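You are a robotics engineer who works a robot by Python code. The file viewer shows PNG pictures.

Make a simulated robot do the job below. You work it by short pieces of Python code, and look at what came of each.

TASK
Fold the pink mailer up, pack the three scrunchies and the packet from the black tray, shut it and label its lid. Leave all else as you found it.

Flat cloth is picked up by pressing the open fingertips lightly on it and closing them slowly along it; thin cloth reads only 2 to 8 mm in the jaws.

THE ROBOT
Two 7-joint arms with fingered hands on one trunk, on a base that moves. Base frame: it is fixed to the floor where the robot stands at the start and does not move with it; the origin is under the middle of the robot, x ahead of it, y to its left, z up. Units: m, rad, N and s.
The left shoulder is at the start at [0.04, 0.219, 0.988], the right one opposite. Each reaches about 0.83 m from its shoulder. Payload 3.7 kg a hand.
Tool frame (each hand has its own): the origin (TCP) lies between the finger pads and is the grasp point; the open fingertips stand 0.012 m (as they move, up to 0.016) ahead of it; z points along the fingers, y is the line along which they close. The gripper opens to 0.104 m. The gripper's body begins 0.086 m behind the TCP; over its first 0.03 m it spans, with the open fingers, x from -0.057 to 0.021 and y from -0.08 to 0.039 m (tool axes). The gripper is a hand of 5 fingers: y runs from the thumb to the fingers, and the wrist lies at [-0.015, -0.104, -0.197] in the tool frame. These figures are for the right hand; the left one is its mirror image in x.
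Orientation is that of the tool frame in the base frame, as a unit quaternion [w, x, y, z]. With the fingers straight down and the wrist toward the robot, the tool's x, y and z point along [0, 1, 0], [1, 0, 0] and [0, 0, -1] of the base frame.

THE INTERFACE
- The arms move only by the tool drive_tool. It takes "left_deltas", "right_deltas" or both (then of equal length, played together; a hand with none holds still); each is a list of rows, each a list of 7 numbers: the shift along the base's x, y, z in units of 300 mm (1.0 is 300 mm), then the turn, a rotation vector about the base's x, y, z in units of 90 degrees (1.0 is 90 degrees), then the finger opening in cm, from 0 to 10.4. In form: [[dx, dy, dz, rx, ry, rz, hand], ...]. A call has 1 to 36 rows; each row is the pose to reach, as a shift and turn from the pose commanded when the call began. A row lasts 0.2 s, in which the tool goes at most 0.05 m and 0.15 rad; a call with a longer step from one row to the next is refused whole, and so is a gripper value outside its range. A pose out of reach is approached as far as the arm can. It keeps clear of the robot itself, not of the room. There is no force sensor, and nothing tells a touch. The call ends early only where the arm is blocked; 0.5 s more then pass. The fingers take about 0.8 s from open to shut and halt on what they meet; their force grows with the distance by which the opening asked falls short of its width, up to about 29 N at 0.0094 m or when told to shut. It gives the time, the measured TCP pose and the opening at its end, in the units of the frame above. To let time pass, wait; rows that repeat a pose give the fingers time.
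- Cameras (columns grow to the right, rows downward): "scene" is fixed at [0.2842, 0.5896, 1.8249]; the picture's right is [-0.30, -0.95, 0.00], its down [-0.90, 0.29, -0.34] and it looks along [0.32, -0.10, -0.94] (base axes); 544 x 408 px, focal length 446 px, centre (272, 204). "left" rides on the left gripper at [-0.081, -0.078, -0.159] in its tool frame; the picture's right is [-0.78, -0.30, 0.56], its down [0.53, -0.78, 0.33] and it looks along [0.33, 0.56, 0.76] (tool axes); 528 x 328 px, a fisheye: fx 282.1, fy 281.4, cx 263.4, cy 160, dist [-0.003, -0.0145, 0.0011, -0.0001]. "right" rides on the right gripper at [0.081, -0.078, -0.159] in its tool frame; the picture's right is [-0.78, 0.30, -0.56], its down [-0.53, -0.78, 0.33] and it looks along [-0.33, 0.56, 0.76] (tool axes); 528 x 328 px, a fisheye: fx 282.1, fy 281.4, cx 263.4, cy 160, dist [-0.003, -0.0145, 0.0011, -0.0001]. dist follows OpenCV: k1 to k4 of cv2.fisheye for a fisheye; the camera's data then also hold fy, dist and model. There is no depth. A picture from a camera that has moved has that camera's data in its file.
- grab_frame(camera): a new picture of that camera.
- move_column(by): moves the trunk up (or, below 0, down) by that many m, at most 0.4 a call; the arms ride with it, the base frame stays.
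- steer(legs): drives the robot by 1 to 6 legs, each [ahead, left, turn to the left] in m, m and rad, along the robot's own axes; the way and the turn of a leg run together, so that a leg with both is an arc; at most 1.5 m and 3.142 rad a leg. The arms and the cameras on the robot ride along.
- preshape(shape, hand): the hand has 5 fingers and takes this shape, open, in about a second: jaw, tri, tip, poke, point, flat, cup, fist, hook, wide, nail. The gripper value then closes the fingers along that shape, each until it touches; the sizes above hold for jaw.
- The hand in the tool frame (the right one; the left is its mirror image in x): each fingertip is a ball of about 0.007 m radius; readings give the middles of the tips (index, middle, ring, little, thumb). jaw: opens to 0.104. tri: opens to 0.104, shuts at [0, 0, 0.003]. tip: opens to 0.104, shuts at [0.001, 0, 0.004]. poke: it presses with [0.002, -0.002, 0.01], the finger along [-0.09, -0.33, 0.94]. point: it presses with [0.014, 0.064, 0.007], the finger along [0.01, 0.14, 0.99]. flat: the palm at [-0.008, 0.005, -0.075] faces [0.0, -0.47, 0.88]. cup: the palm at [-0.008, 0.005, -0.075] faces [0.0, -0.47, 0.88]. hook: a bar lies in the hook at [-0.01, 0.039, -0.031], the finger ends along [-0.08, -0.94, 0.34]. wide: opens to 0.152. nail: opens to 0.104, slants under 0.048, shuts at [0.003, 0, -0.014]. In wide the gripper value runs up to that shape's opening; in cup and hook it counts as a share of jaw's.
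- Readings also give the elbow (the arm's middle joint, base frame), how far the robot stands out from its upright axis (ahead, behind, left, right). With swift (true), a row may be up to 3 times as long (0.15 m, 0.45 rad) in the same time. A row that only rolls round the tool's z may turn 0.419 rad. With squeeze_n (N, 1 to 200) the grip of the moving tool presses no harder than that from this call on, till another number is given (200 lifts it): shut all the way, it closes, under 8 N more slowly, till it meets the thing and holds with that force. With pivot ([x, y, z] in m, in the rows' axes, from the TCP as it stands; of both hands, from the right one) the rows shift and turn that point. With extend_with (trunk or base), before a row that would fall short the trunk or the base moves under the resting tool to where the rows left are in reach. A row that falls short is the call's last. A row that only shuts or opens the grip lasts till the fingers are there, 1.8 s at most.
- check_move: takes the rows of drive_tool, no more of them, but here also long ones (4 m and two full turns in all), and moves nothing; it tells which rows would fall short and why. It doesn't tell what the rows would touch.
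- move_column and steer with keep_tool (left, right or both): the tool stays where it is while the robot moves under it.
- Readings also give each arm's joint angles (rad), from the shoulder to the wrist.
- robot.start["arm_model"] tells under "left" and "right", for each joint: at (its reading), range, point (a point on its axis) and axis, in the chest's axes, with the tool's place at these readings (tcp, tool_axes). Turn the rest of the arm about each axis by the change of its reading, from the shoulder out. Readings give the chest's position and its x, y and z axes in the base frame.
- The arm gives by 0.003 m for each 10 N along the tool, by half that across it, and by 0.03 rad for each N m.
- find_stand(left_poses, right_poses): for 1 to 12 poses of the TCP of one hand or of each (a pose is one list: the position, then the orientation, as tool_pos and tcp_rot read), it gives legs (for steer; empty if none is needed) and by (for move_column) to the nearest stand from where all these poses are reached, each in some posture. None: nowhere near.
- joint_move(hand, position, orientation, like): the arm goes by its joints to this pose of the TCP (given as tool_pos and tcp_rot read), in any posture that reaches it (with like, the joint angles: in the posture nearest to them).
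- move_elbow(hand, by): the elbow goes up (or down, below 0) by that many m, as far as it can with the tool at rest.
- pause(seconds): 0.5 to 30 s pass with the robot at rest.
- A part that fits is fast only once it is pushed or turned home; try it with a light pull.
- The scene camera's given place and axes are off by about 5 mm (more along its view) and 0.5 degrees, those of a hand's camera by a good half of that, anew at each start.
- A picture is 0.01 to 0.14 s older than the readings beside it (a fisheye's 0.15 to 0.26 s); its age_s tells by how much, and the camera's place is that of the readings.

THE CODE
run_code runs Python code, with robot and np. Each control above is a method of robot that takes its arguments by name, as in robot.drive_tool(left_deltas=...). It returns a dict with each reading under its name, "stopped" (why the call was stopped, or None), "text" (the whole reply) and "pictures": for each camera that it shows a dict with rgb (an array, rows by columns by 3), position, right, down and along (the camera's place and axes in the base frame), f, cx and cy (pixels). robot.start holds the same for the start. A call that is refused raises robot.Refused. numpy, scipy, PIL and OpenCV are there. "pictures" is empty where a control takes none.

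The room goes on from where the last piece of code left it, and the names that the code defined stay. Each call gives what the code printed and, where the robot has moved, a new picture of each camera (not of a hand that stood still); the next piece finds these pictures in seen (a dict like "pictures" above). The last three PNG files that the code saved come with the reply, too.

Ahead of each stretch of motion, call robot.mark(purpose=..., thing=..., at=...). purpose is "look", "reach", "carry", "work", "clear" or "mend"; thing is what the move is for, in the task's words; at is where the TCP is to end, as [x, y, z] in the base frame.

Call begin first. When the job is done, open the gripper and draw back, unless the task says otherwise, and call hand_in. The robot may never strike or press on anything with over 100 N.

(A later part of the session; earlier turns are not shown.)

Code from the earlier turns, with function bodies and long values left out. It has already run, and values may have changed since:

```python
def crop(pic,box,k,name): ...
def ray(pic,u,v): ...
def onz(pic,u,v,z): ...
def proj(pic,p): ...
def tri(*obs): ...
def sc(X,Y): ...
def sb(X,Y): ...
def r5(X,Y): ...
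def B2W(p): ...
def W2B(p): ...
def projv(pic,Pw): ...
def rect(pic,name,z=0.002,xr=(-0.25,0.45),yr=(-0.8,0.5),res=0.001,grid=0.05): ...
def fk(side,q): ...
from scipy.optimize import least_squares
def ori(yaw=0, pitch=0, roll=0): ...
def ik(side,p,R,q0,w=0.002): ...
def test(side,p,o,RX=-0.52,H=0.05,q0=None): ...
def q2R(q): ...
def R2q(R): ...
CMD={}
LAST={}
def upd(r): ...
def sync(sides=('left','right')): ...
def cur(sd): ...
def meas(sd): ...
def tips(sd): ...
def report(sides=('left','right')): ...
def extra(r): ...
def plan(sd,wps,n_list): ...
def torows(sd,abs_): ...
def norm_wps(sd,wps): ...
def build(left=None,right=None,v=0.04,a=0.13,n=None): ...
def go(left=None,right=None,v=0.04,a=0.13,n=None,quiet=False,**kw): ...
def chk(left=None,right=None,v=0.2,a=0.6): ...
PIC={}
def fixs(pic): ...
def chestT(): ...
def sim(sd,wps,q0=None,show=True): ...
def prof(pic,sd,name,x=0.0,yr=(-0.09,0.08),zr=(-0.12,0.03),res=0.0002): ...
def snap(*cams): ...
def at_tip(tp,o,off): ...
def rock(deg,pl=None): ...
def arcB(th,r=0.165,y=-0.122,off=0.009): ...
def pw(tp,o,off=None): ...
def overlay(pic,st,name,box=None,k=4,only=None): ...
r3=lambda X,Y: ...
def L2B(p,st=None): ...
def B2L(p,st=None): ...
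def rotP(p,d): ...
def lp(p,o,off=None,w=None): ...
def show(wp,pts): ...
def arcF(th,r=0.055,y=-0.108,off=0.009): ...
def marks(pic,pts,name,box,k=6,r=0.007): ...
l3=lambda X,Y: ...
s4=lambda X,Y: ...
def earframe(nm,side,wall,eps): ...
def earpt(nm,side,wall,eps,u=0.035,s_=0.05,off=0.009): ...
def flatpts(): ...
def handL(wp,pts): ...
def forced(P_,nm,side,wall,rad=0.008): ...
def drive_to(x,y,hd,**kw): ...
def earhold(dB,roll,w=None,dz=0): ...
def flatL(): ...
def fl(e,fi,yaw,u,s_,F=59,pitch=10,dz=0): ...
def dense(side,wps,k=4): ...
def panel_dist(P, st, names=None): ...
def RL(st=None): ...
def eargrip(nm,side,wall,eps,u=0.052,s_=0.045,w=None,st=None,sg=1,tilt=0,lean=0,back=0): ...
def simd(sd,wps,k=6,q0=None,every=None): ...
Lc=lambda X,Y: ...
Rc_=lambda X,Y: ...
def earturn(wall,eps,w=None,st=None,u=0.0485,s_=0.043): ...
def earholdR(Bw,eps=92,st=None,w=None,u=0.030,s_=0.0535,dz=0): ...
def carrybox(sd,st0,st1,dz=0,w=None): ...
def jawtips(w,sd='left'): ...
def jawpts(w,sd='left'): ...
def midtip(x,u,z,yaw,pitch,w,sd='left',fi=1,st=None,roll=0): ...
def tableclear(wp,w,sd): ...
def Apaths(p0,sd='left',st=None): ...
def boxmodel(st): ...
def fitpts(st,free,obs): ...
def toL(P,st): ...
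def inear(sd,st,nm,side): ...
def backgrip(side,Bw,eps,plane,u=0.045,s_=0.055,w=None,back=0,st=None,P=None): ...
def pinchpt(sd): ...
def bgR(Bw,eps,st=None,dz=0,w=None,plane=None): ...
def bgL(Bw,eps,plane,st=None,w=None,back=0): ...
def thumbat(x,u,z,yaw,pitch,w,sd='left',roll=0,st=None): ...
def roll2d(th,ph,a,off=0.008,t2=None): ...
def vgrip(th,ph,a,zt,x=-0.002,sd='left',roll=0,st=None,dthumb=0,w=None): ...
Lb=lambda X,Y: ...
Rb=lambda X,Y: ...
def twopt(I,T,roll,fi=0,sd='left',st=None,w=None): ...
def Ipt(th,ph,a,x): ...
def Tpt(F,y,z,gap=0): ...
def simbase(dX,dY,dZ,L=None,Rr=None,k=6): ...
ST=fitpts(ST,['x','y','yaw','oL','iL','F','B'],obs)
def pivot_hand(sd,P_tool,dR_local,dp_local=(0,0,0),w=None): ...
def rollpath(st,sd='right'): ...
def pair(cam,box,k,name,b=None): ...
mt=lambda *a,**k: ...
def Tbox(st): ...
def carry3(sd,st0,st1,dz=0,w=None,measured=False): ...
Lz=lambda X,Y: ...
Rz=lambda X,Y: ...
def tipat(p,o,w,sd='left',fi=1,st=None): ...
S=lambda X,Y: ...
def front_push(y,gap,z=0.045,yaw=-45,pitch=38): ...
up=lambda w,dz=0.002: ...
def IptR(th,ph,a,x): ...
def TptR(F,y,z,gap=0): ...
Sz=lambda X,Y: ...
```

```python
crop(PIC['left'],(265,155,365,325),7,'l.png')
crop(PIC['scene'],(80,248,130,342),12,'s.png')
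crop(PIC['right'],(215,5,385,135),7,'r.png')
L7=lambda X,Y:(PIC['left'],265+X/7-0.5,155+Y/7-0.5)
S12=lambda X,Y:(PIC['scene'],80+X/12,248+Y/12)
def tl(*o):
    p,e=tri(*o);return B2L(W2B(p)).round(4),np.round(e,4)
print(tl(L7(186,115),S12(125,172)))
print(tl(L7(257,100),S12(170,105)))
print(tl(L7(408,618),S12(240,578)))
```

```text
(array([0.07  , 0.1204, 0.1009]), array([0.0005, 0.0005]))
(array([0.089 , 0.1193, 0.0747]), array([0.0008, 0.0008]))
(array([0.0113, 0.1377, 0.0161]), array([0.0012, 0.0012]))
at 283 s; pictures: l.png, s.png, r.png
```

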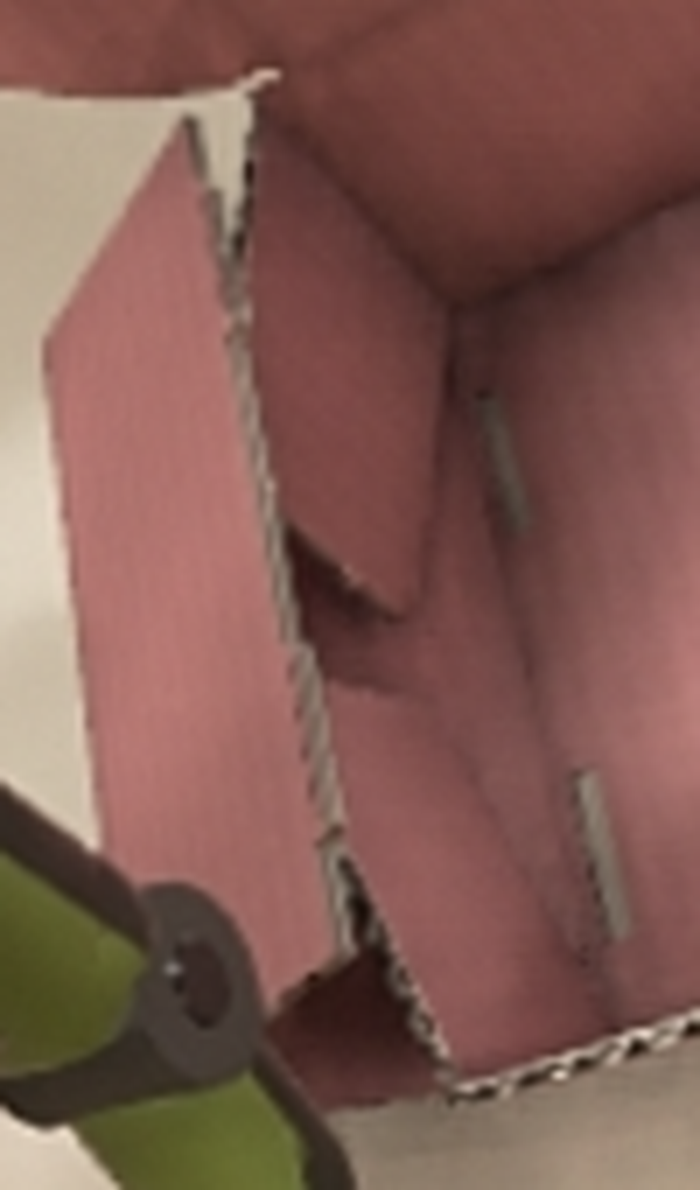

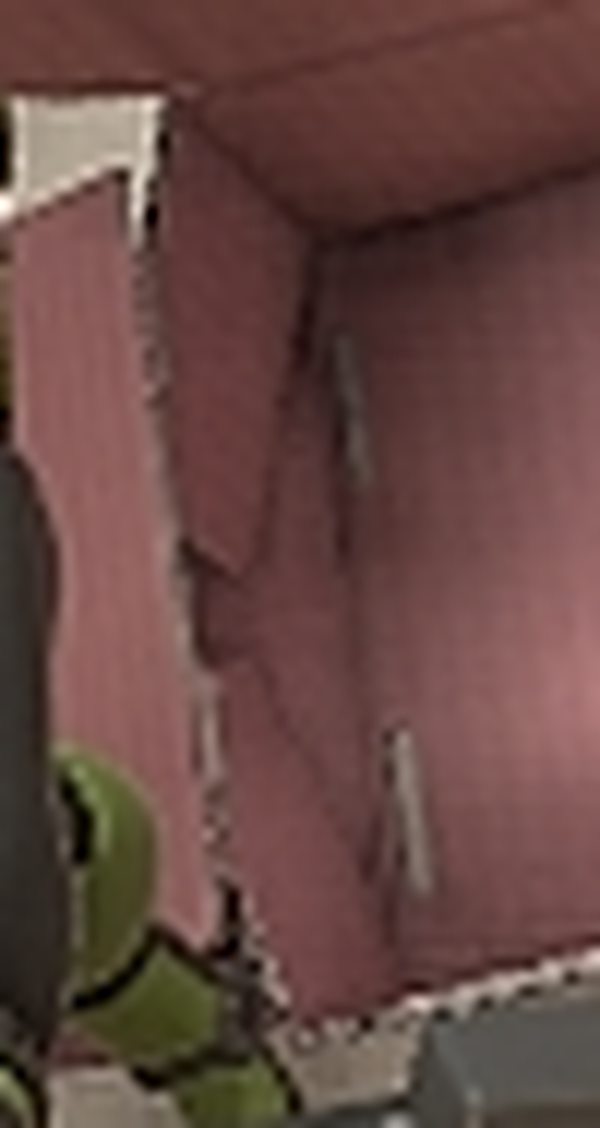

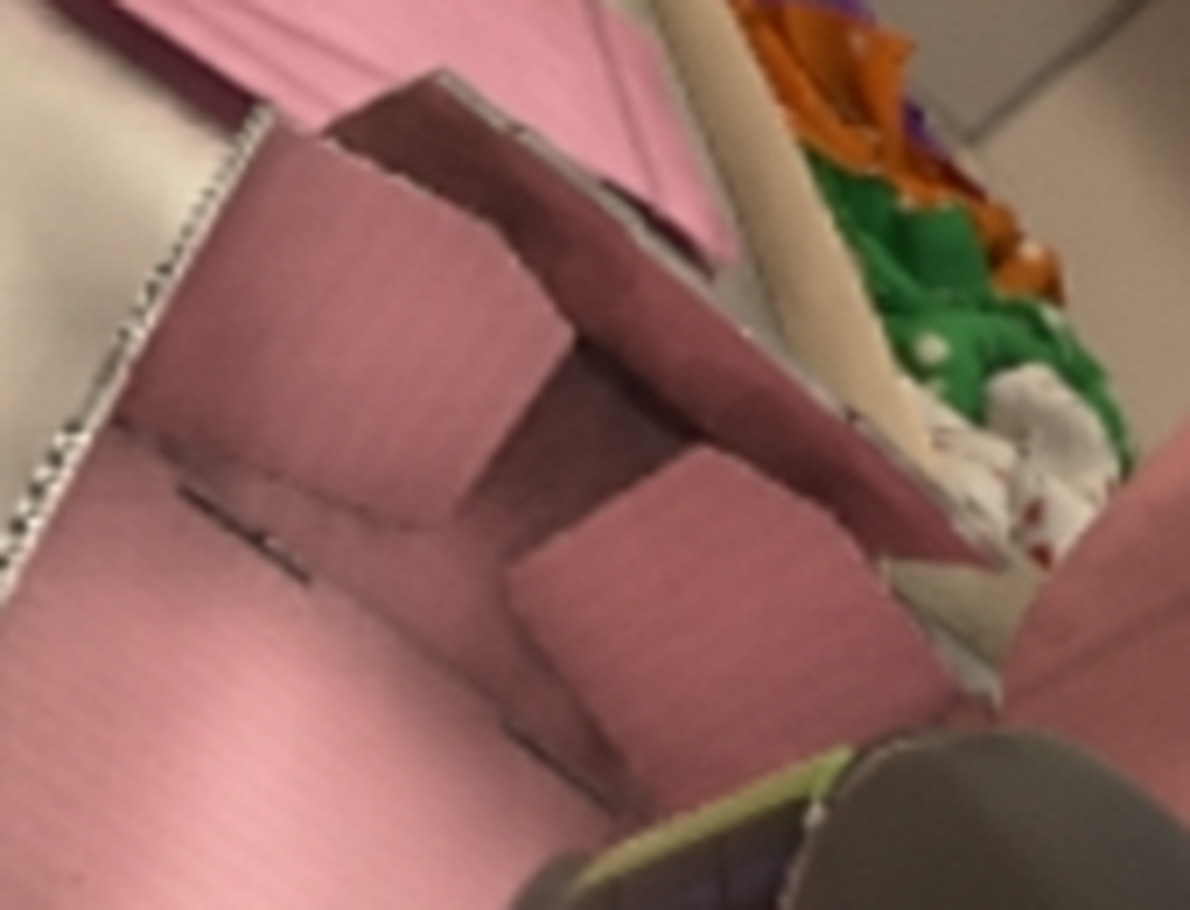

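```python
R7=lambda X,Y:(PIC['right'],215+X/7-0.5,5+Y/7-0.5)
print('ear bottom',tl(L7(408,618),R7(505,572)), tl(S12(240,578),R7(505,572)))
print('iL back',tl(L7(186,115),R7(1005,565)),tl(S12(125,172),R7(1005,565)))
print('iL front',tl(L7(352,955),R7(440,70)))
print('F top left',tl(L7(458,1095),R7(265,105)))
for w in (10.4,8,6,4,2,0): print(w,jawtips(w,'left').round(4).tolist())
print([k for k in LAST.keys()])
```

```text
ear bottom (array([0.0068, 0.1325, 0.0254]), array([0.0003, 0.0003])) (array([0.0086, 0.1365, 0.0234]), array([0.0008, 0.0008]))
iL back (array([0.0694, 0.1197, 0.1012]), array([0.0002, 0.0002])) (array([0.0699, 0.1209, 0.1008]), array([0.0001, 0.0001]))
iL front (array([-0.0716,  0.1172,  0.1023]), array([0.0001, 0.0001]))
F top left (array([-0.0895,  0.1169,  0.0782]), array([0.0006, 0.0006]))
10.4 [[-0.006, 0.059, 0.0035], [0.011, 0.059, 0.004], [0.0275, 0.06, 0.0], [0.0425, 0.0568, -0.019], [-0.0, -0.06, 0.0025]]
8 [[-0.006, 0.047, 0.0035], [0.011, 0.047, 0.004], [0.0275, 0.048, 0.0], [0.0425, 0.046, -0.0174], [-0.0, -0.048, 0.0025]]
6 [[-0.006, 0.037, 0.0035], [0.011, 0.037, 0.004], [0.0275, 0.038, 0.0], [0.0425, 0.037, -0.016], [-0.0, -0.038, 0.0025]]
4 [[-0.006, 0.027, 0.0035], [0.011, 0.027, 0.004], [0.0275, 0.028, 0.0], [0.0425, 0.028, -0.0147], [-0.0, -0.028, 0.0025]]
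2 [[-0.006, 0.017, 0.0035], [0.011, 0.017, 0.004], [0.0275, 0.018, 0.0], [0.0425, 0.019, -0.0133], [-0.0, -0.018, 0.0025]]
0 [[-0.006, 0.007, 0.0035], [0.011, 0.007, 0.004], [0.0275, 0.008, 0.0], [0.0425, 0.01, -0.012], [-0.0, -0.008, 0.0025]]
['stopped', 'text', 't', 'left_tool_pos', 'left_tcp_rot', 'left_width', 'left_shape', 'left_fingertips', 'left_joint angles', 'left_elbow', 'right_tool_pos', 'right_tcp_rot', 'right_width', 'right_shape', 'right_fingertips', 'right_joint angles', 'right_elbow', 'trunk travel left (down, up)', 'robot x, y, heading', 'stands out', 'chest position', 'chest axes', 'arm_model', "left joints allow a turn about the tool's z of", "right joints allow a turn about the tool's z of", 'taken']
at 283 s; pictures: none, as the robot has not moved
```

```python
def rayL(o):
    p,d=ray(*o);a=B2L(W2B(p));b=B2L(W2B(p+d));return a,b-a
def onplane(o,p0,n):
    a,d=rayL(o);return a+d*((p0-a)@n)/(d@n)
h0=np.array([0.0765,0.1185,0.002]);h1=np.array([0.089,0.119,0.0755]);fb=np.array([0.008,0.1355,0.024])
n=np.cross(h1-h0,fb-h0);n/=np.linalg.norm(n);print(n)
for q in [(960,690),(835,520),(705,447),(505,572)]: print(q,onplane(R7(*q),h0,n).round(4))
# top edge seen from left cam / scene
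for o in [L7(257,100),L7(236,255),S12(170,105),S12(150,225)]:
    a,d=rayL(o);z=0.078;print((a+d*(z-a[2])/d[2]).round(4))
print(LAST['left_fingertips'],LAST['left_width'])
TW=np.array([(-0.006,0.082,-0.013),(0.011,0.081,-0.012),(0.028,0.079,-0.0125),(0.043,0.072,-0.033),(-0.001,-0.083,-0.014)])
def widetips(w):
    s=(15.2-w)/4.8;t=TW*(1-s)+jawtips(10.4,'left')*s;t[:,2]+=0.006*s*(1-s);return t
def wtip(p,o,w,fi=1):
    R=ori(*o);return (L2B(np.array(p)-R@widetips(w)[fi]),RL()@R,w)
o=(8,8,0)
W=[wtip((0.05,0.080,0.125),o,15.2),wtip((0.05,0.080,0.094),o,15.2),wtip((0.05,0.127,0.094),o,15.2),wtip((0.05,0.127,0.085),o,15.2)]
for w in W: print(handL(w,widetips(15.2)).round(4).tolist())
simd('left',W)
```

```text
[-0.2269 -0.9729  0.0452]
(960, 690) [0.0849 0.12   0.0754]
(835, 520) [0.0437 0.1298 0.0808]
(705, 447) [0.0168 0.1357 0.0724]
(505, 572) [0.0075 0.1356 0.0238]
[0.086  0.1169 0.078 ]
[0.0571 0.127  0.078 ]
[0.0879 0.119  0.078 ]
[0.066  0.1256 0.078 ]
[[-0.0061, 0.0819, -0.013], [0.0108, 0.0807, -0.012], [0.0276, 0.0787, -0.0125], [0.0434, 0.0724, -0.0327], [-0.0014, -0.0829, -0.0141]] 0.1501
[[0.0532, 0.0633, 0.1261], [0.05, 0.08, 0.125], [0.0456, 0.0965, 0.1252], [0.0338, 0.11, 0.1445], [-0.1094, 0.0455, 0.1042]]
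[[0.0532, 0.0633, 0.0951], [0.05, 0.08, 0.094], [0.0456, 0.0965, 0.0942], [0.0338, 0.11, 0.1135], [-0.1094, 0.0455, 0.0732]]
[[0.0532, 0.1103, 0.0951], [0.05, 0.127, 0.094], [0.0456, 0.1435, 0.0942], [0.0338, 0.157, 0.1135], [-0.1094, 0.0925, 0.0732]]
[[0.0532, 0.1103, 0.0861], [0.05, 0.127, 0.085], [0.0456, 0.1435, 0.0852], [0.0338, 0.157, 0.1045], [-0.1094, 0.0925, 0.0642]]
left [-0.101  0.091  0.102] [ 0.91  0.31 -0.82  1.62  0.34 -1.45  0.75] e 0.0 elb [-0.41  0.32  0.17] wr [-0.23  0.11  0.28]
left [-0.101  0.091  0.071] [ 0.86  0.31 -0.84  1.6   0.3  -1.38  0.76] e 0.0 elb [-0.42  0.32  0.16] wr [-0.23  0.11  0.25]
left [-0.091  0.137  0.071] [ 0.85  0.41 -0.79  1.6   0.37 -1.33  0.7 ] e 0.0 elb [-0.43  0.35  0.16] wr [-0.22  0.16  0.25]
left [-0.091  0.137  0.062] [ 0.84  0.41 -0.8   1.59  0.36 -1.31  0.7 ] e 0.0 elb [-0.43  0.35  0.16] wr [-0.22  0.16  0.24]
at 283 s; pictures: none, as the robot has not moved
```

```python
o=(8,8,0)
W=[wtip((0.05,0.086,0.125),o,15.2),wtip((0.052,0.088,0.097),o,15.2),wtip((0.053,0.098,0.093),o,15.2),wtip((0.054,0.1275,0.093),o,15.2)]
robot.mark(purpose='reach',thing='pink mailer: front wall and back-left ear, to hold both long walls upright',at=list(map(float,B2W(W[-1][0]))))
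r=go(left=W,v=[0.04,0.025,0.015,0.015])
snap('scene','left','right')
crop(PIC['scene'],(20,170,320,388),4,'s.png')
crop(PIC['left'],(0,0,528,328),2,'l.png')
crop(PIC['right'],(215,5,385,135),7,'r.png')
```

```text
>> left joints allow a turn about the tool's z of: [1.92, -1.92]
t 285.2 stopped None
left p [-0.0896  0.1382  0.0697] err [-0.0027  0.002  -0.0001] rot err [ 0.1  0.  -0. ] w 0.151 q [ 0.86  0.4  -0.8   1.59  0.37 -1.33  0.7 ] elbow [-0.42  0.35  0.16]
at 285 s; pictures: scene, left, s.png, l.png, r.png
```

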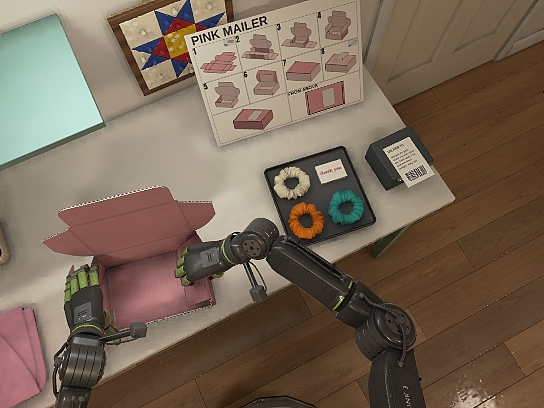

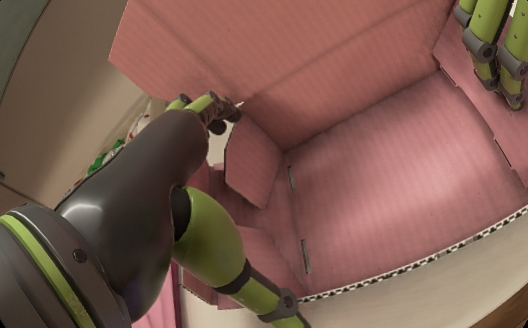

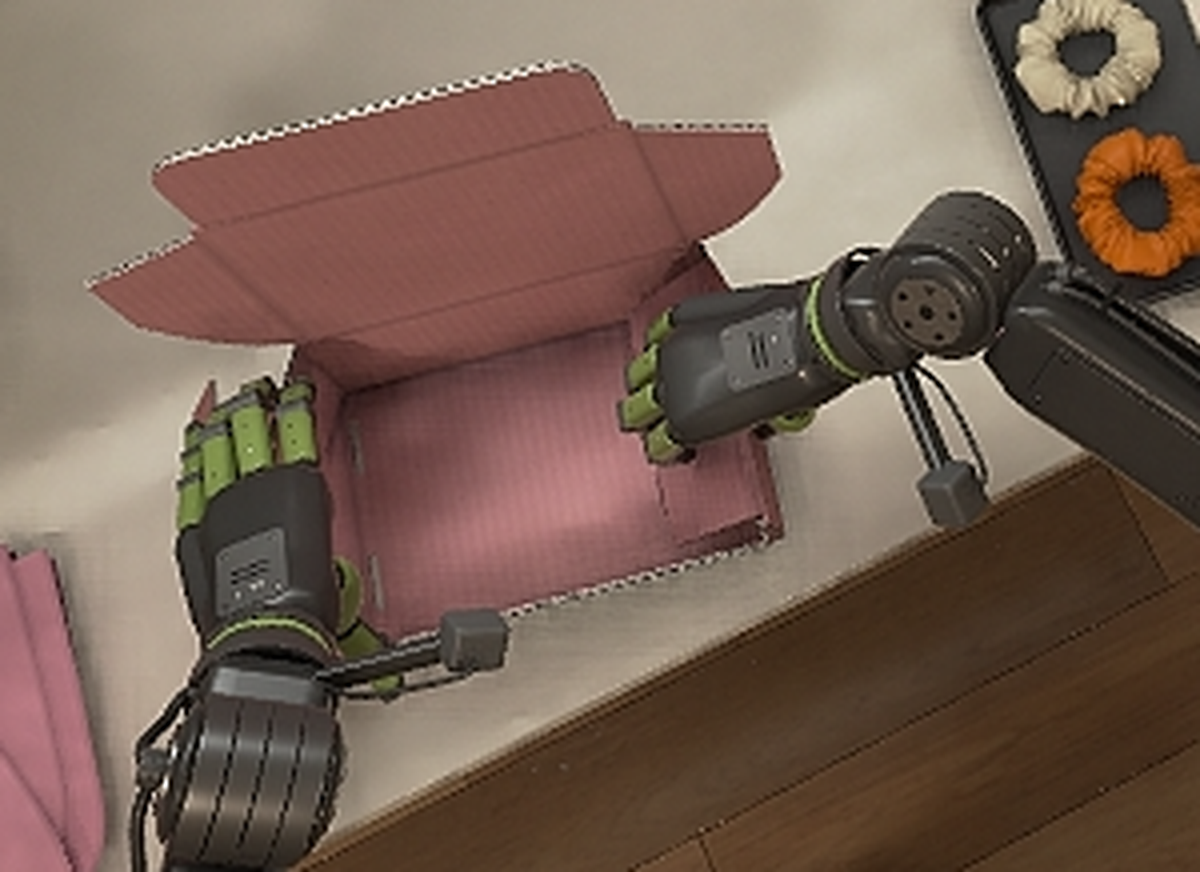

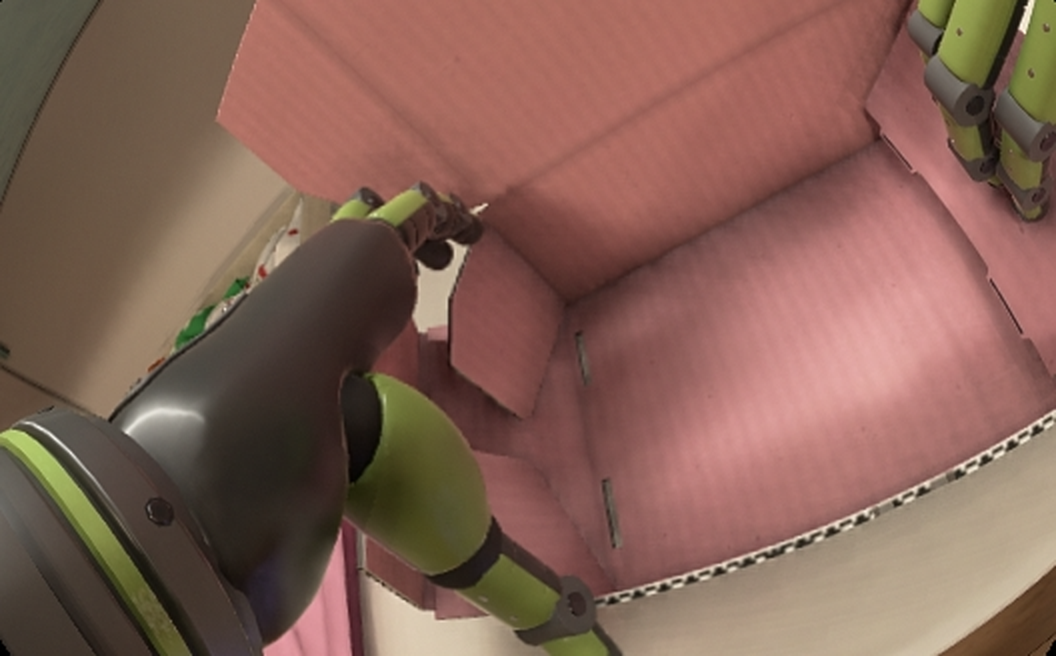

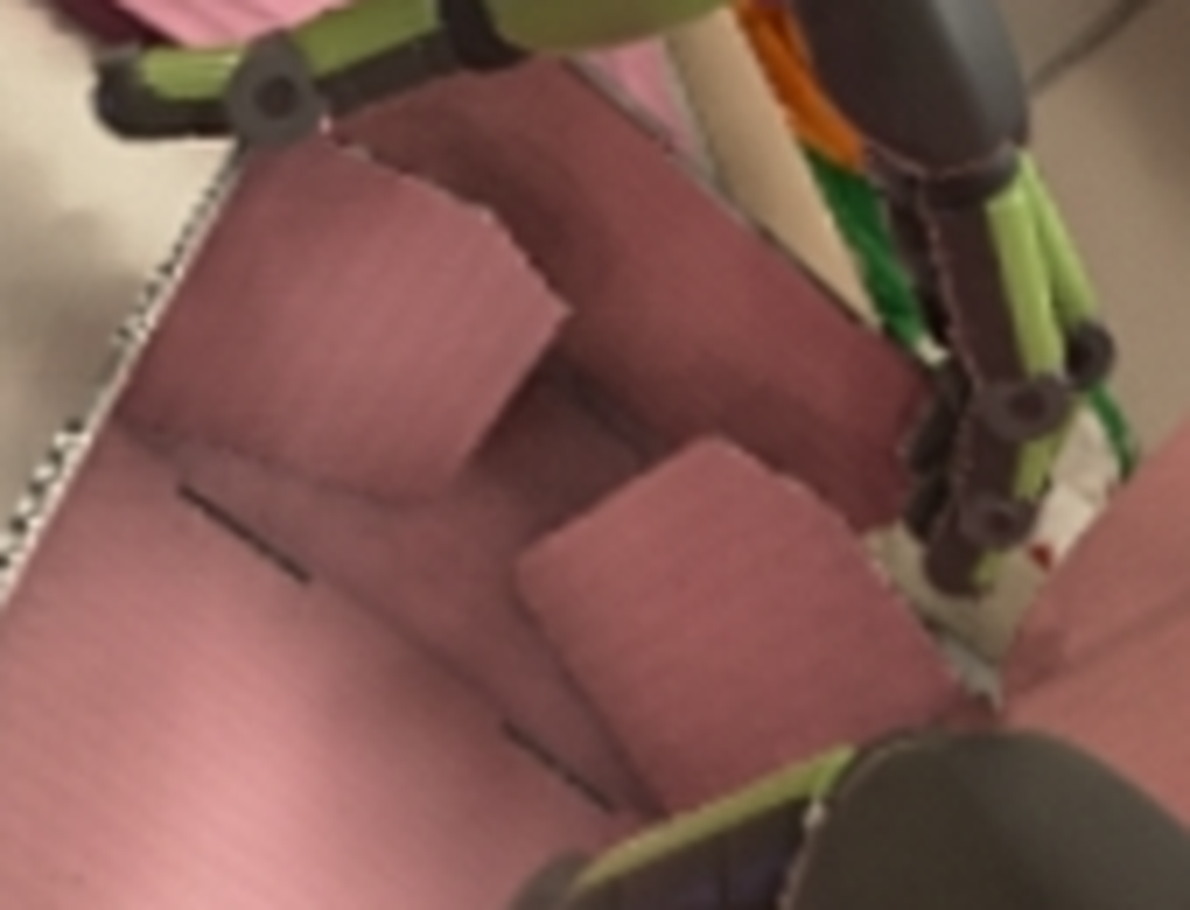

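```python
crop(PIC['left'],(185,80,305,220),8,'l.png')
L8=lambda X,Y:(PIC['left'],185+X/8-0.5,80+Y/8-0.5)
T=tips('left');print(B2L(T).round(4))
for t in T:
    u,v=proj(PIC['left'],B2W(t));u2,v2=proj(PIC['right'],B2W(t));print(np.round([(u+0.5-185)*8,(v+0.5-80)*8,(u2+0.5-215)*7,(v2+0.5-5)*7]))
```

```text
[[ 0.055   0.1123  0.0951]
 [ 0.0525  0.129   0.0949]
 [ 0.0508  0.1453  0.0988]
 [ 0.0384  0.1617  0.1171]
 [-0.1088  0.0954  0.0736]]
[379. 300. 938. 556.]
[262. 397. 919. 506.]
[126. 464. 920. 450.]
[-115.  544.  934.  319.]
[ 890. 2035.  134.   95.]
at 285 s; pictures: l.png
```

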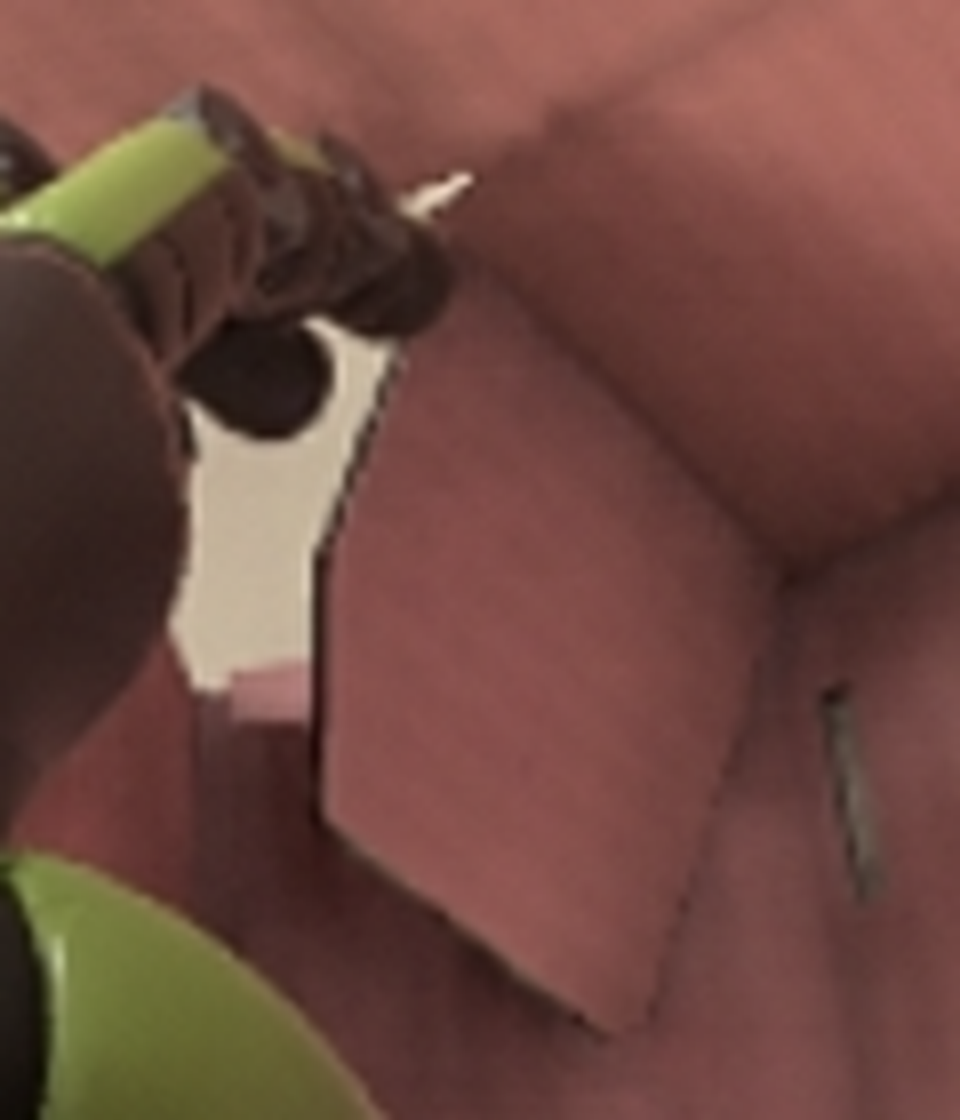

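```python
print(tl(L8(313,572),R7(823,504)));print(tl(L8(317,842),R7(697,427)))
a,d=rayL(L8(383,372));print(a+d*(0.077-a[2])/d[2])
a,d=rayL(L8(355,450));print(a+d*(0.0785-a[2])/d[2])
```

```text
(array([0.0422, 0.1362, 0.0793]), array([0., 0.]))
(array([0.0154, 0.144 , 0.0713]), array([0.0002, 0.0002]))
[0.0677 0.1271 0.077 ]
[0.0568 0.1303 0.0785]
at 285 s; pictures: none, as the robot has not moved
```

```python
e=B2L(tips('left'))[1]-np.array([0.054,0.1275,0.093]);print('tip offset',e.round(4))
off=np.array([e[0],e[1],0.001])
o=(8,8,0)
W=[wtip(np.array((0.054,0.1317,0.088))-off,o,15.2),wtip(np.array((0.0535,0.1315,0.0825))-off,o,15.2)]
robot.mark(purpose='work',thing='pink mailer: press the back-left ear down to hold the back wall',at=list(map(float,B2W(W[-1][0]))))
r=go(left=W,v=[0.01,0.005])
print(B2L(tips('left')).round(4))
snap('scene','left','right')
crop(PIC['left'],(185,80,305,220),8,'l.png')
crop(PIC['right'],(215,5,385,135),7,'r.png')
```

```text
tip offset [-0.0015  0.0015  0.0019]
>> left joints allow a turn about the tool's z of: [1.92, -1.92]
t 286.2 stopped None
left p [-0.0865  0.1401  0.0633] err [-0.0012  0.0017  0.005 ] rot err [0.1 0.6 0.1] w 0.1513 q [ 0.86  0.41 -0.81  1.56  0.39 -1.31  0.7 ] elbow [-0.42  0.35  0.16]
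[[ 0.0578  0.115   0.0879]
 [ 0.0553  0.1316  0.0876]
 [ 0.0536  0.148   0.0916]
 [ 0.0413  0.1644  0.11  ]
 [-0.1074  0.0979  0.0692]]
at 286 s; pictures: scene, left, l.png, r.png
```

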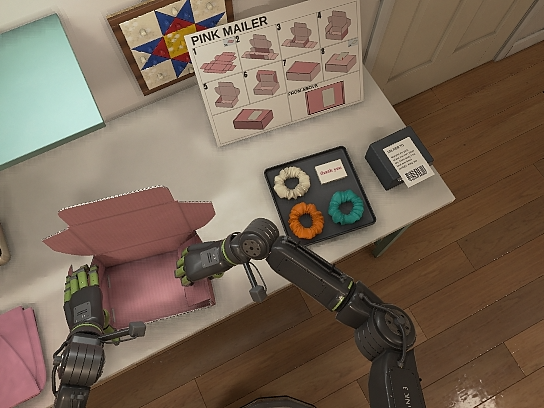

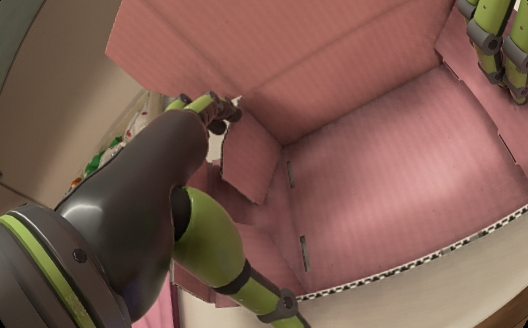

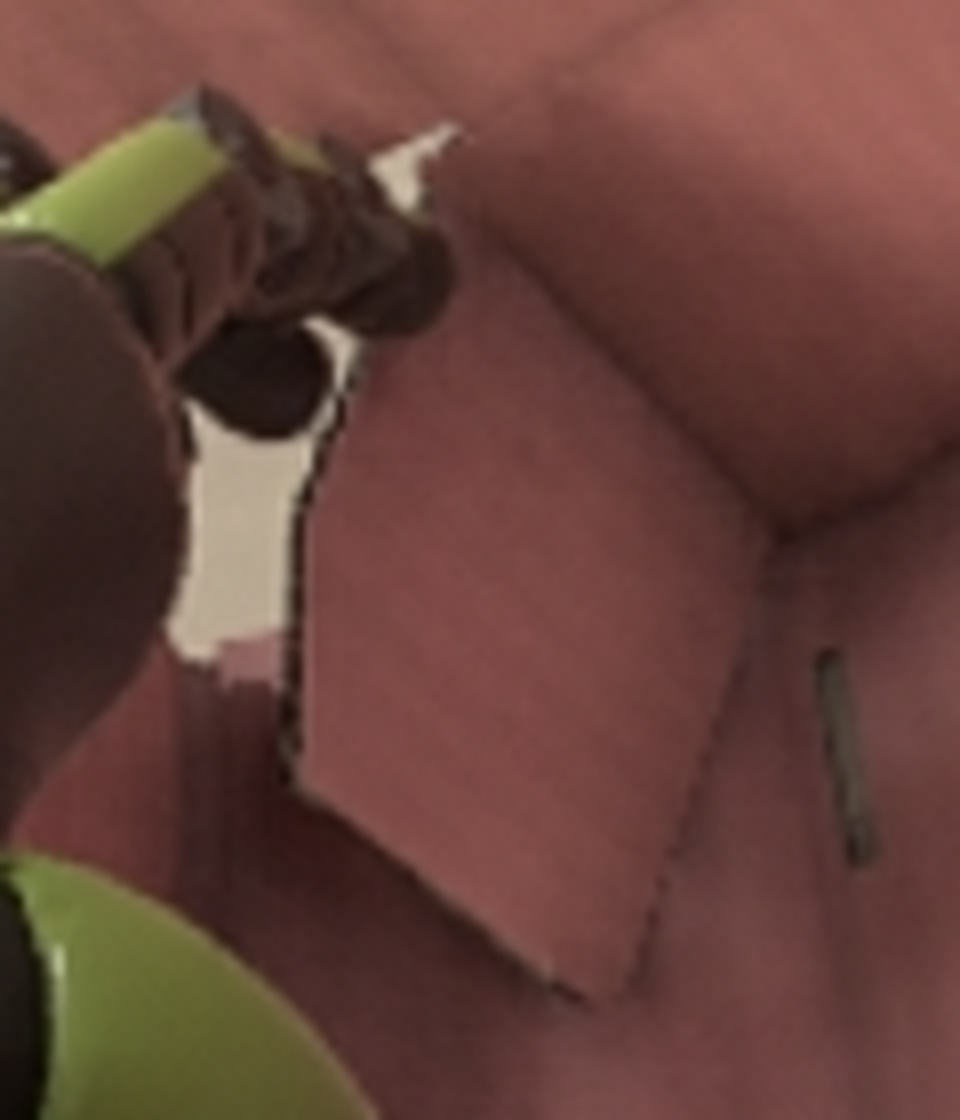

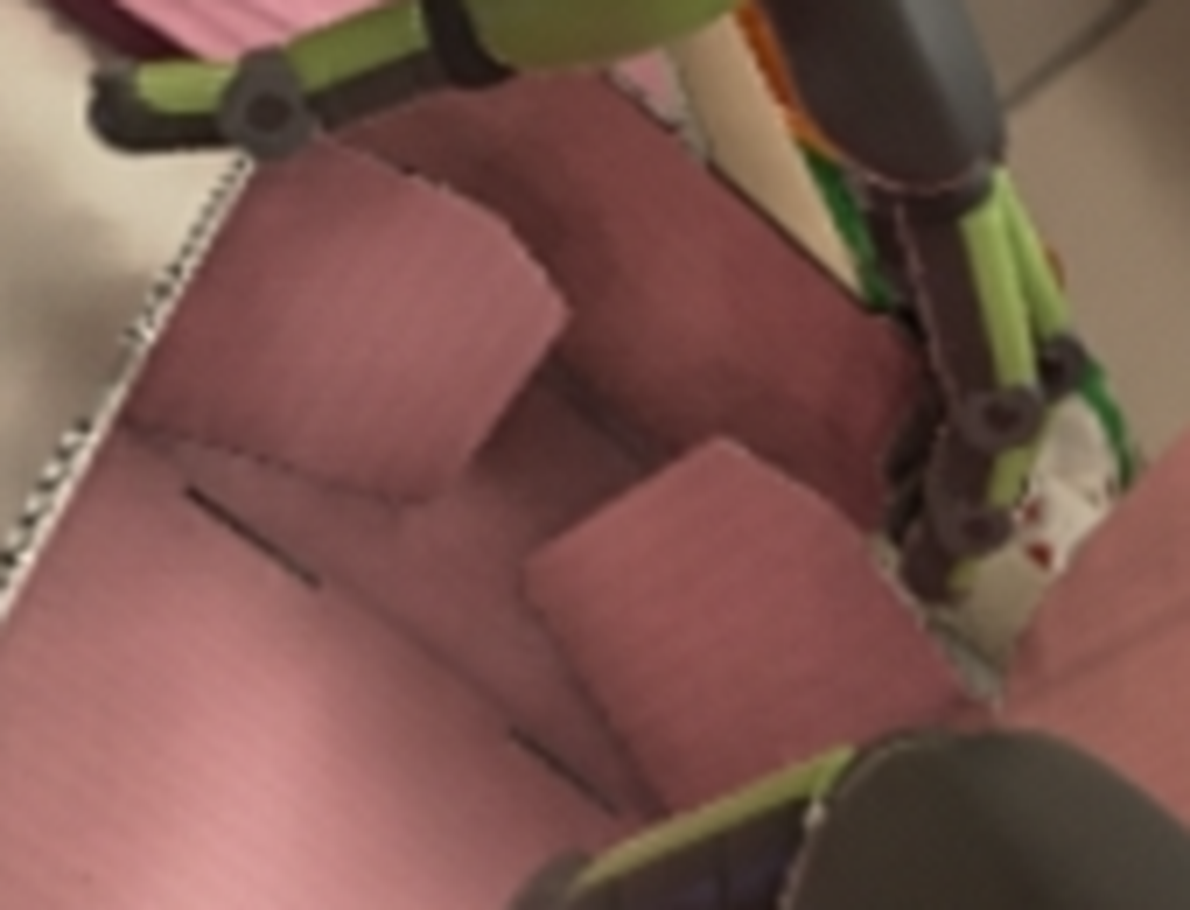

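```python
crop(PIC['left'],(150,170,350,328),6,'l.png')
crop(PIC['right'],(215,0,345,70),9,'r.png')
print('IP',tl(Lc(572,602),R7(262-15,102-8)))
print('MCP',tl(Lc(470,555),R7(470-15,20-8)))
print(robot.start.keys())
```

```text
IP (array([-0.0914,  0.089 ,  0.0882]), array([0.0034, 0.0034]))
MCP (array([-0.0778,  0.0961,  0.1174]), array([0.0004, 0.0004]))
dict_keys(['stopped', 'text', 't', 'left_tool_pos', 'left_tcp_rot', 'left_width', 'left_shape', 'left_fingertips', 'left_joint angles', 'left_elbow', 'right_tool_pos', 'right_tcp_rot', 'right_width', 'right_shape', 'right_fingertips', 'right_joint angles', 'right_elbow', 'trunk travel left (down, up)', 'robot x, y, heading', 'stands out', 'chest position', 'chest axes', 'pictures', 'arm_model'])
at 286 s; pictures: l.png, r.png
```

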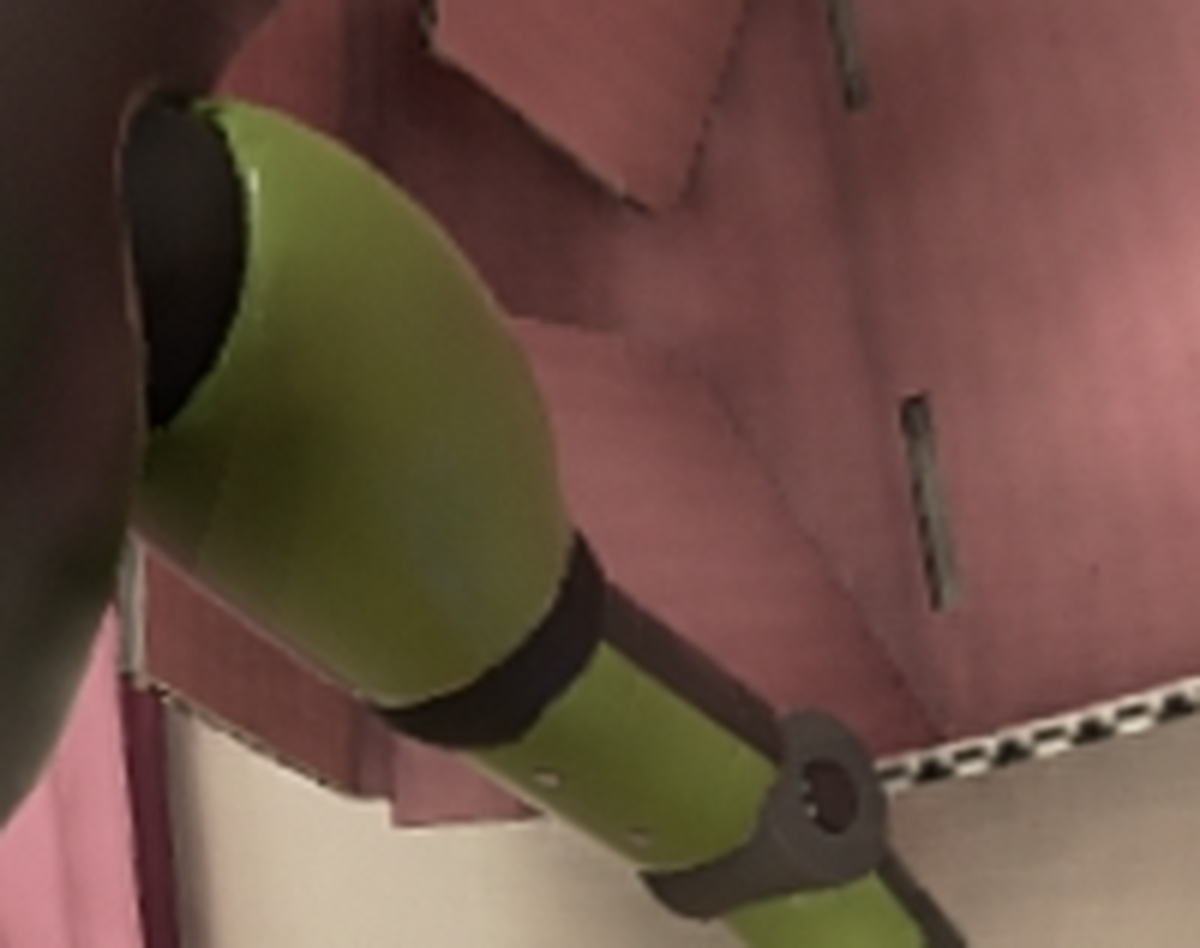

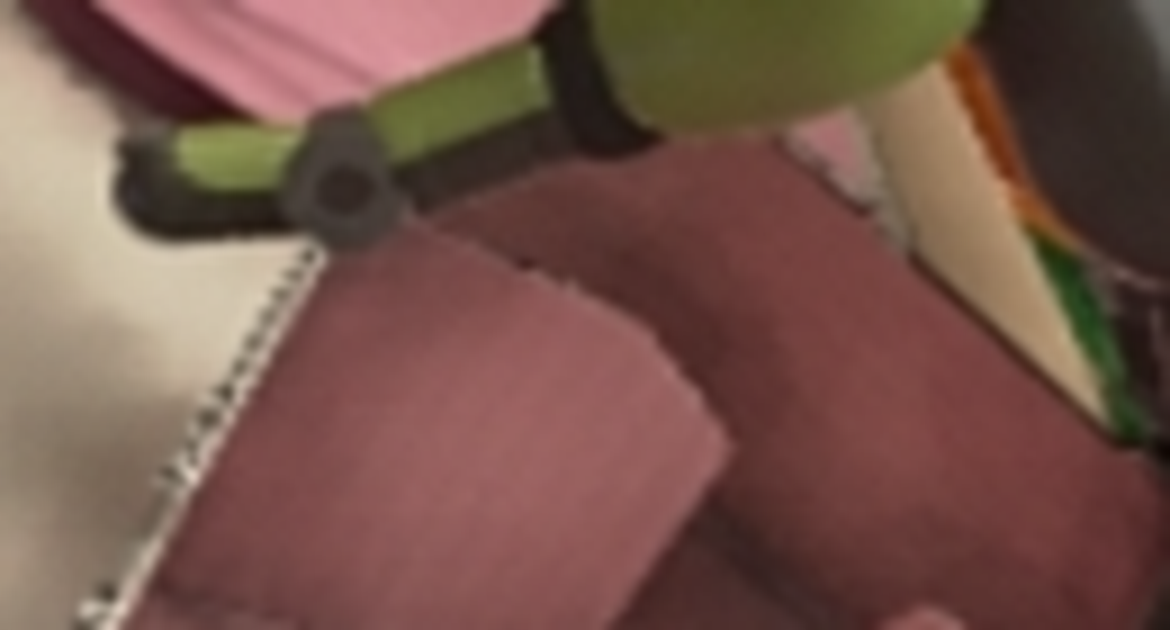

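```python
def wide2(Fp,Tp,roll=0,fi=1):
    Fp=np.array(Fp);Tp=np.array(Tp)
    def f(x):
        t=widetips(x[2]);return ori(x[0],x[1],roll)@(t[fi]-t[4])-(Fp-Tp)
    r=least_squares(f,[8,6,14.],x_scale=[10,10,1]);w=round(float(min(r.x[2],15.2)),2);R=ori(r.x[0],r.x[1],roll);t=widetips(w)
    print('yaw,pitch,w',r.x.round(2))
    return (L2B((Fp+Tp)/2-R@(t[fi]+t[4])/2),RL()@R,w)
print(handL(CMD['left'] if False else W[-1],widetips(15.2)).round(4))
w1=wide2((0.0555,0.130,0.0795),(-0.1055,0.0955,0.0665))
r=go(left=[w1],n=3)
print(B2L(tips('left')).round(4))
snap('left','right')
crop(PIC['left'],(185,80,305,220),8,'l.png')
crop(PIC['right'],(215,5,385,135),7,'r.png')
```

```text
[[ 0.0582  0.1133  0.0826]
 [ 0.055   0.13    0.0815]
 [ 0.0506  0.1466  0.0817]
 [ 0.0388  0.1601  0.101 ]
 [-0.1044  0.0955  0.0607]]
yaw,pitch,w [ 7.91  5.22 15.28]
Traceback (most recent call last):
  File "code195", line 10, in <module>
    r=go(left=[w1],n=3)
  File "code10", line 38, in go
    A=build(left,right,v,a,n);N=len(next(iter(A.values())))
  File "code10", line 34, in build
    if n is not None and n[i]: k=max(k,n[i])
                         ~^^^
TypeError: 'int' object is not subscriptable
at 286 s; pictures: none, as the robot has not moved
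```

```python
r=go(left=[w1],n=[2])
print(B2L(tips('left')).round(4))
snap('left','right')
crop(PIC['left'],(185,80,305,220),8,'l.png')
crop(PIC['right'],(215,5,385,135),7,'r.png')
```

```text
>> left joints allow a turn about the tool's z of: [1.745, -1.92]
t 287.1 stopped None
left p [-0.0868  0.1385  0.0629] err [-0.0005 -0.0001  0.0028] rot err [0.  0.1 0.1] w 0.1512 q [ 0.88  0.4  -0.81  1.54  0.42 -1.33  0.68] elbow [-0.42  0.34  0.17]
[[ 0.0588  0.1134  0.0843]
 [ 0.0574  0.1305  0.0838]
 [ 0.0539  0.1464  0.0869]
 [ 0.0438  0.1636  0.1065]
 [-0.1065  0.0959  0.0701]]
at 287 s; pictures: scene, l.png, r.png
```

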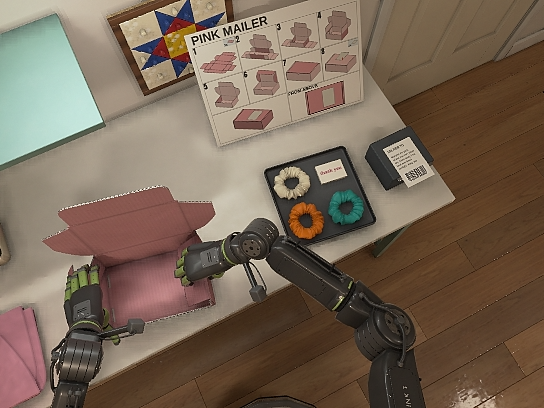

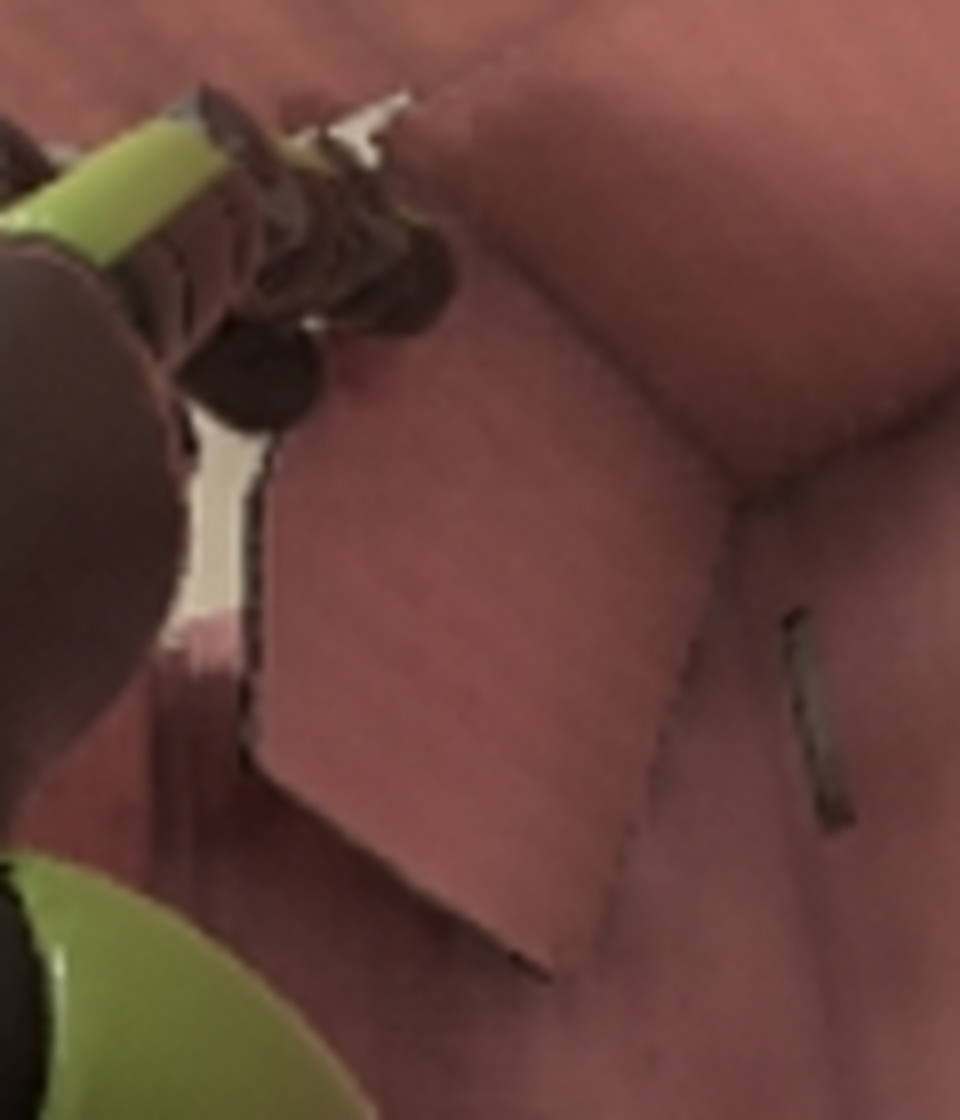

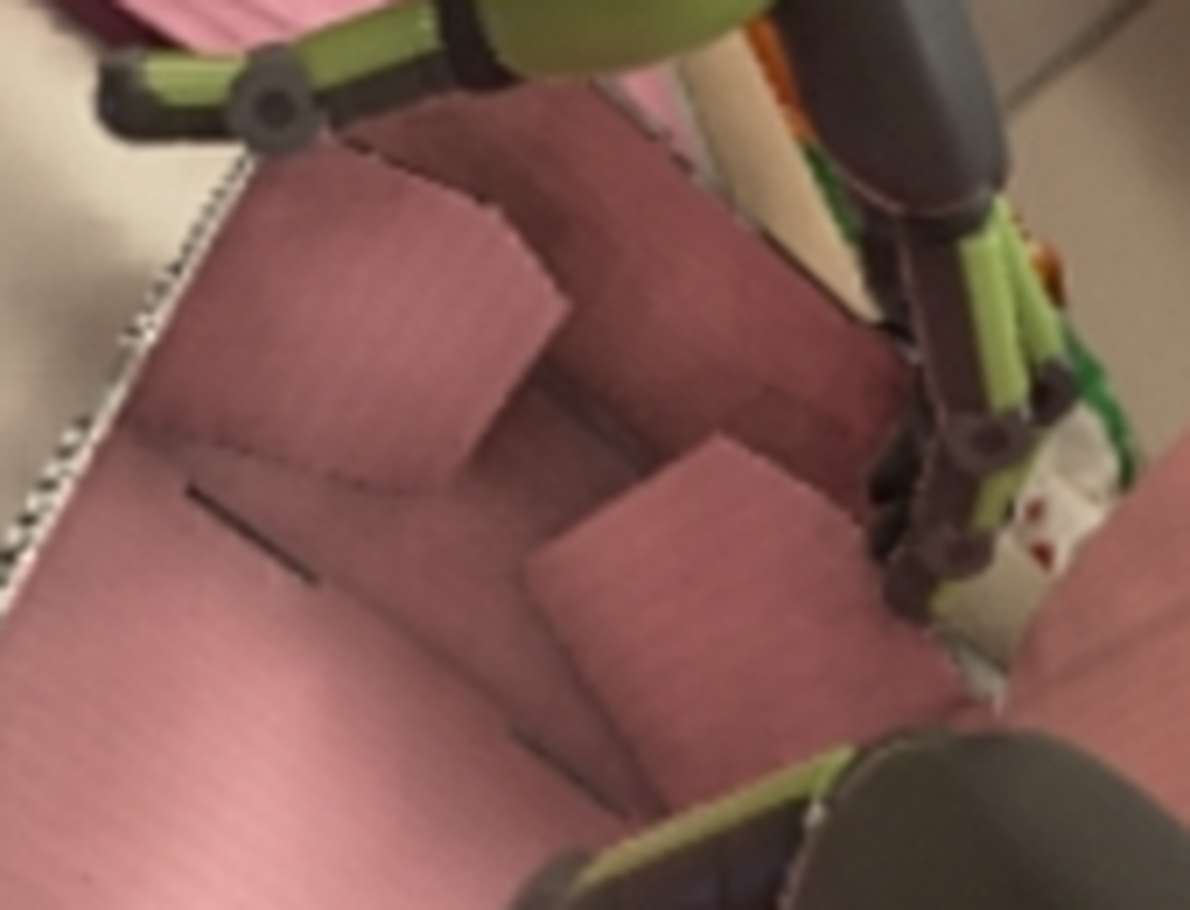

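```python
before=dict(PIC)
c=cur('right')
robot.mark(purpose='work',thing='pink mailer: ease the right fold off the ears',at=list(map(float,B2W(c[0]+[0,0,0.005]))))
r=go(right=[(c[0]+np.array([0,0,0.005]),c[1],0.0)],n=[2],squeeze_n=1.5)
print(B2L(tips('right')).round(4))
Ws=[]
F0=np.array((0.0555,0.130,0.0795));T0=np.array((-0.1055,0.0955,0.0665))
F1=np.array((0.0415,0.124,0.0745));T1=np.array((-0.0935,0.0955,0.0650))
for s in (0.25,0.5,0.75,1):
    Ws.append(wide2(F0+(F1-F0)*s,T0+(T1-T0)*s))
for w in Ws: print(B2L(w[0]).round(4),w[2])
```

```text
>> right joints allow a turn about the tool's z of: [3.491, -0.873]
t 288.0 stopped None
right p [-0.1283 -0.0697  0.0587] err [-0.0002  0.      0.0002] rot err [-0.   0.2  0.1] w 0.0345 q [ 1.03  0.51 -0.96  1.22  1.67 -1.11 -0.93] elbow [-0.41 -0.34  0.21]
[[-0.0258 -0.0789  0.0601]
 [-0.0084 -0.0785  0.0608]
 [ 0.0082 -0.0832  0.0634]
 [ 0.022  -0.0865  0.0751]
 [-0.0217 -0.1257  0.0511]]
yaw,pitch,w [ 7.75  5.1  14.56]
yaw,pitch,w [ 7.57  4.97 13.84]
yaw,pitch,w [ 7.38  4.82 13.12]
yaw,pitch,w [ 7.17  4.66 12.41]
[-0.0228  0.1072  0.0622] 14.56
[-0.0234  0.1063  0.0643] 13.84
[-0.0239  0.1055  0.0662] 13.12
[-0.0245  0.1046  0.0677] 12.41
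at 288 s; pictures: scene
```

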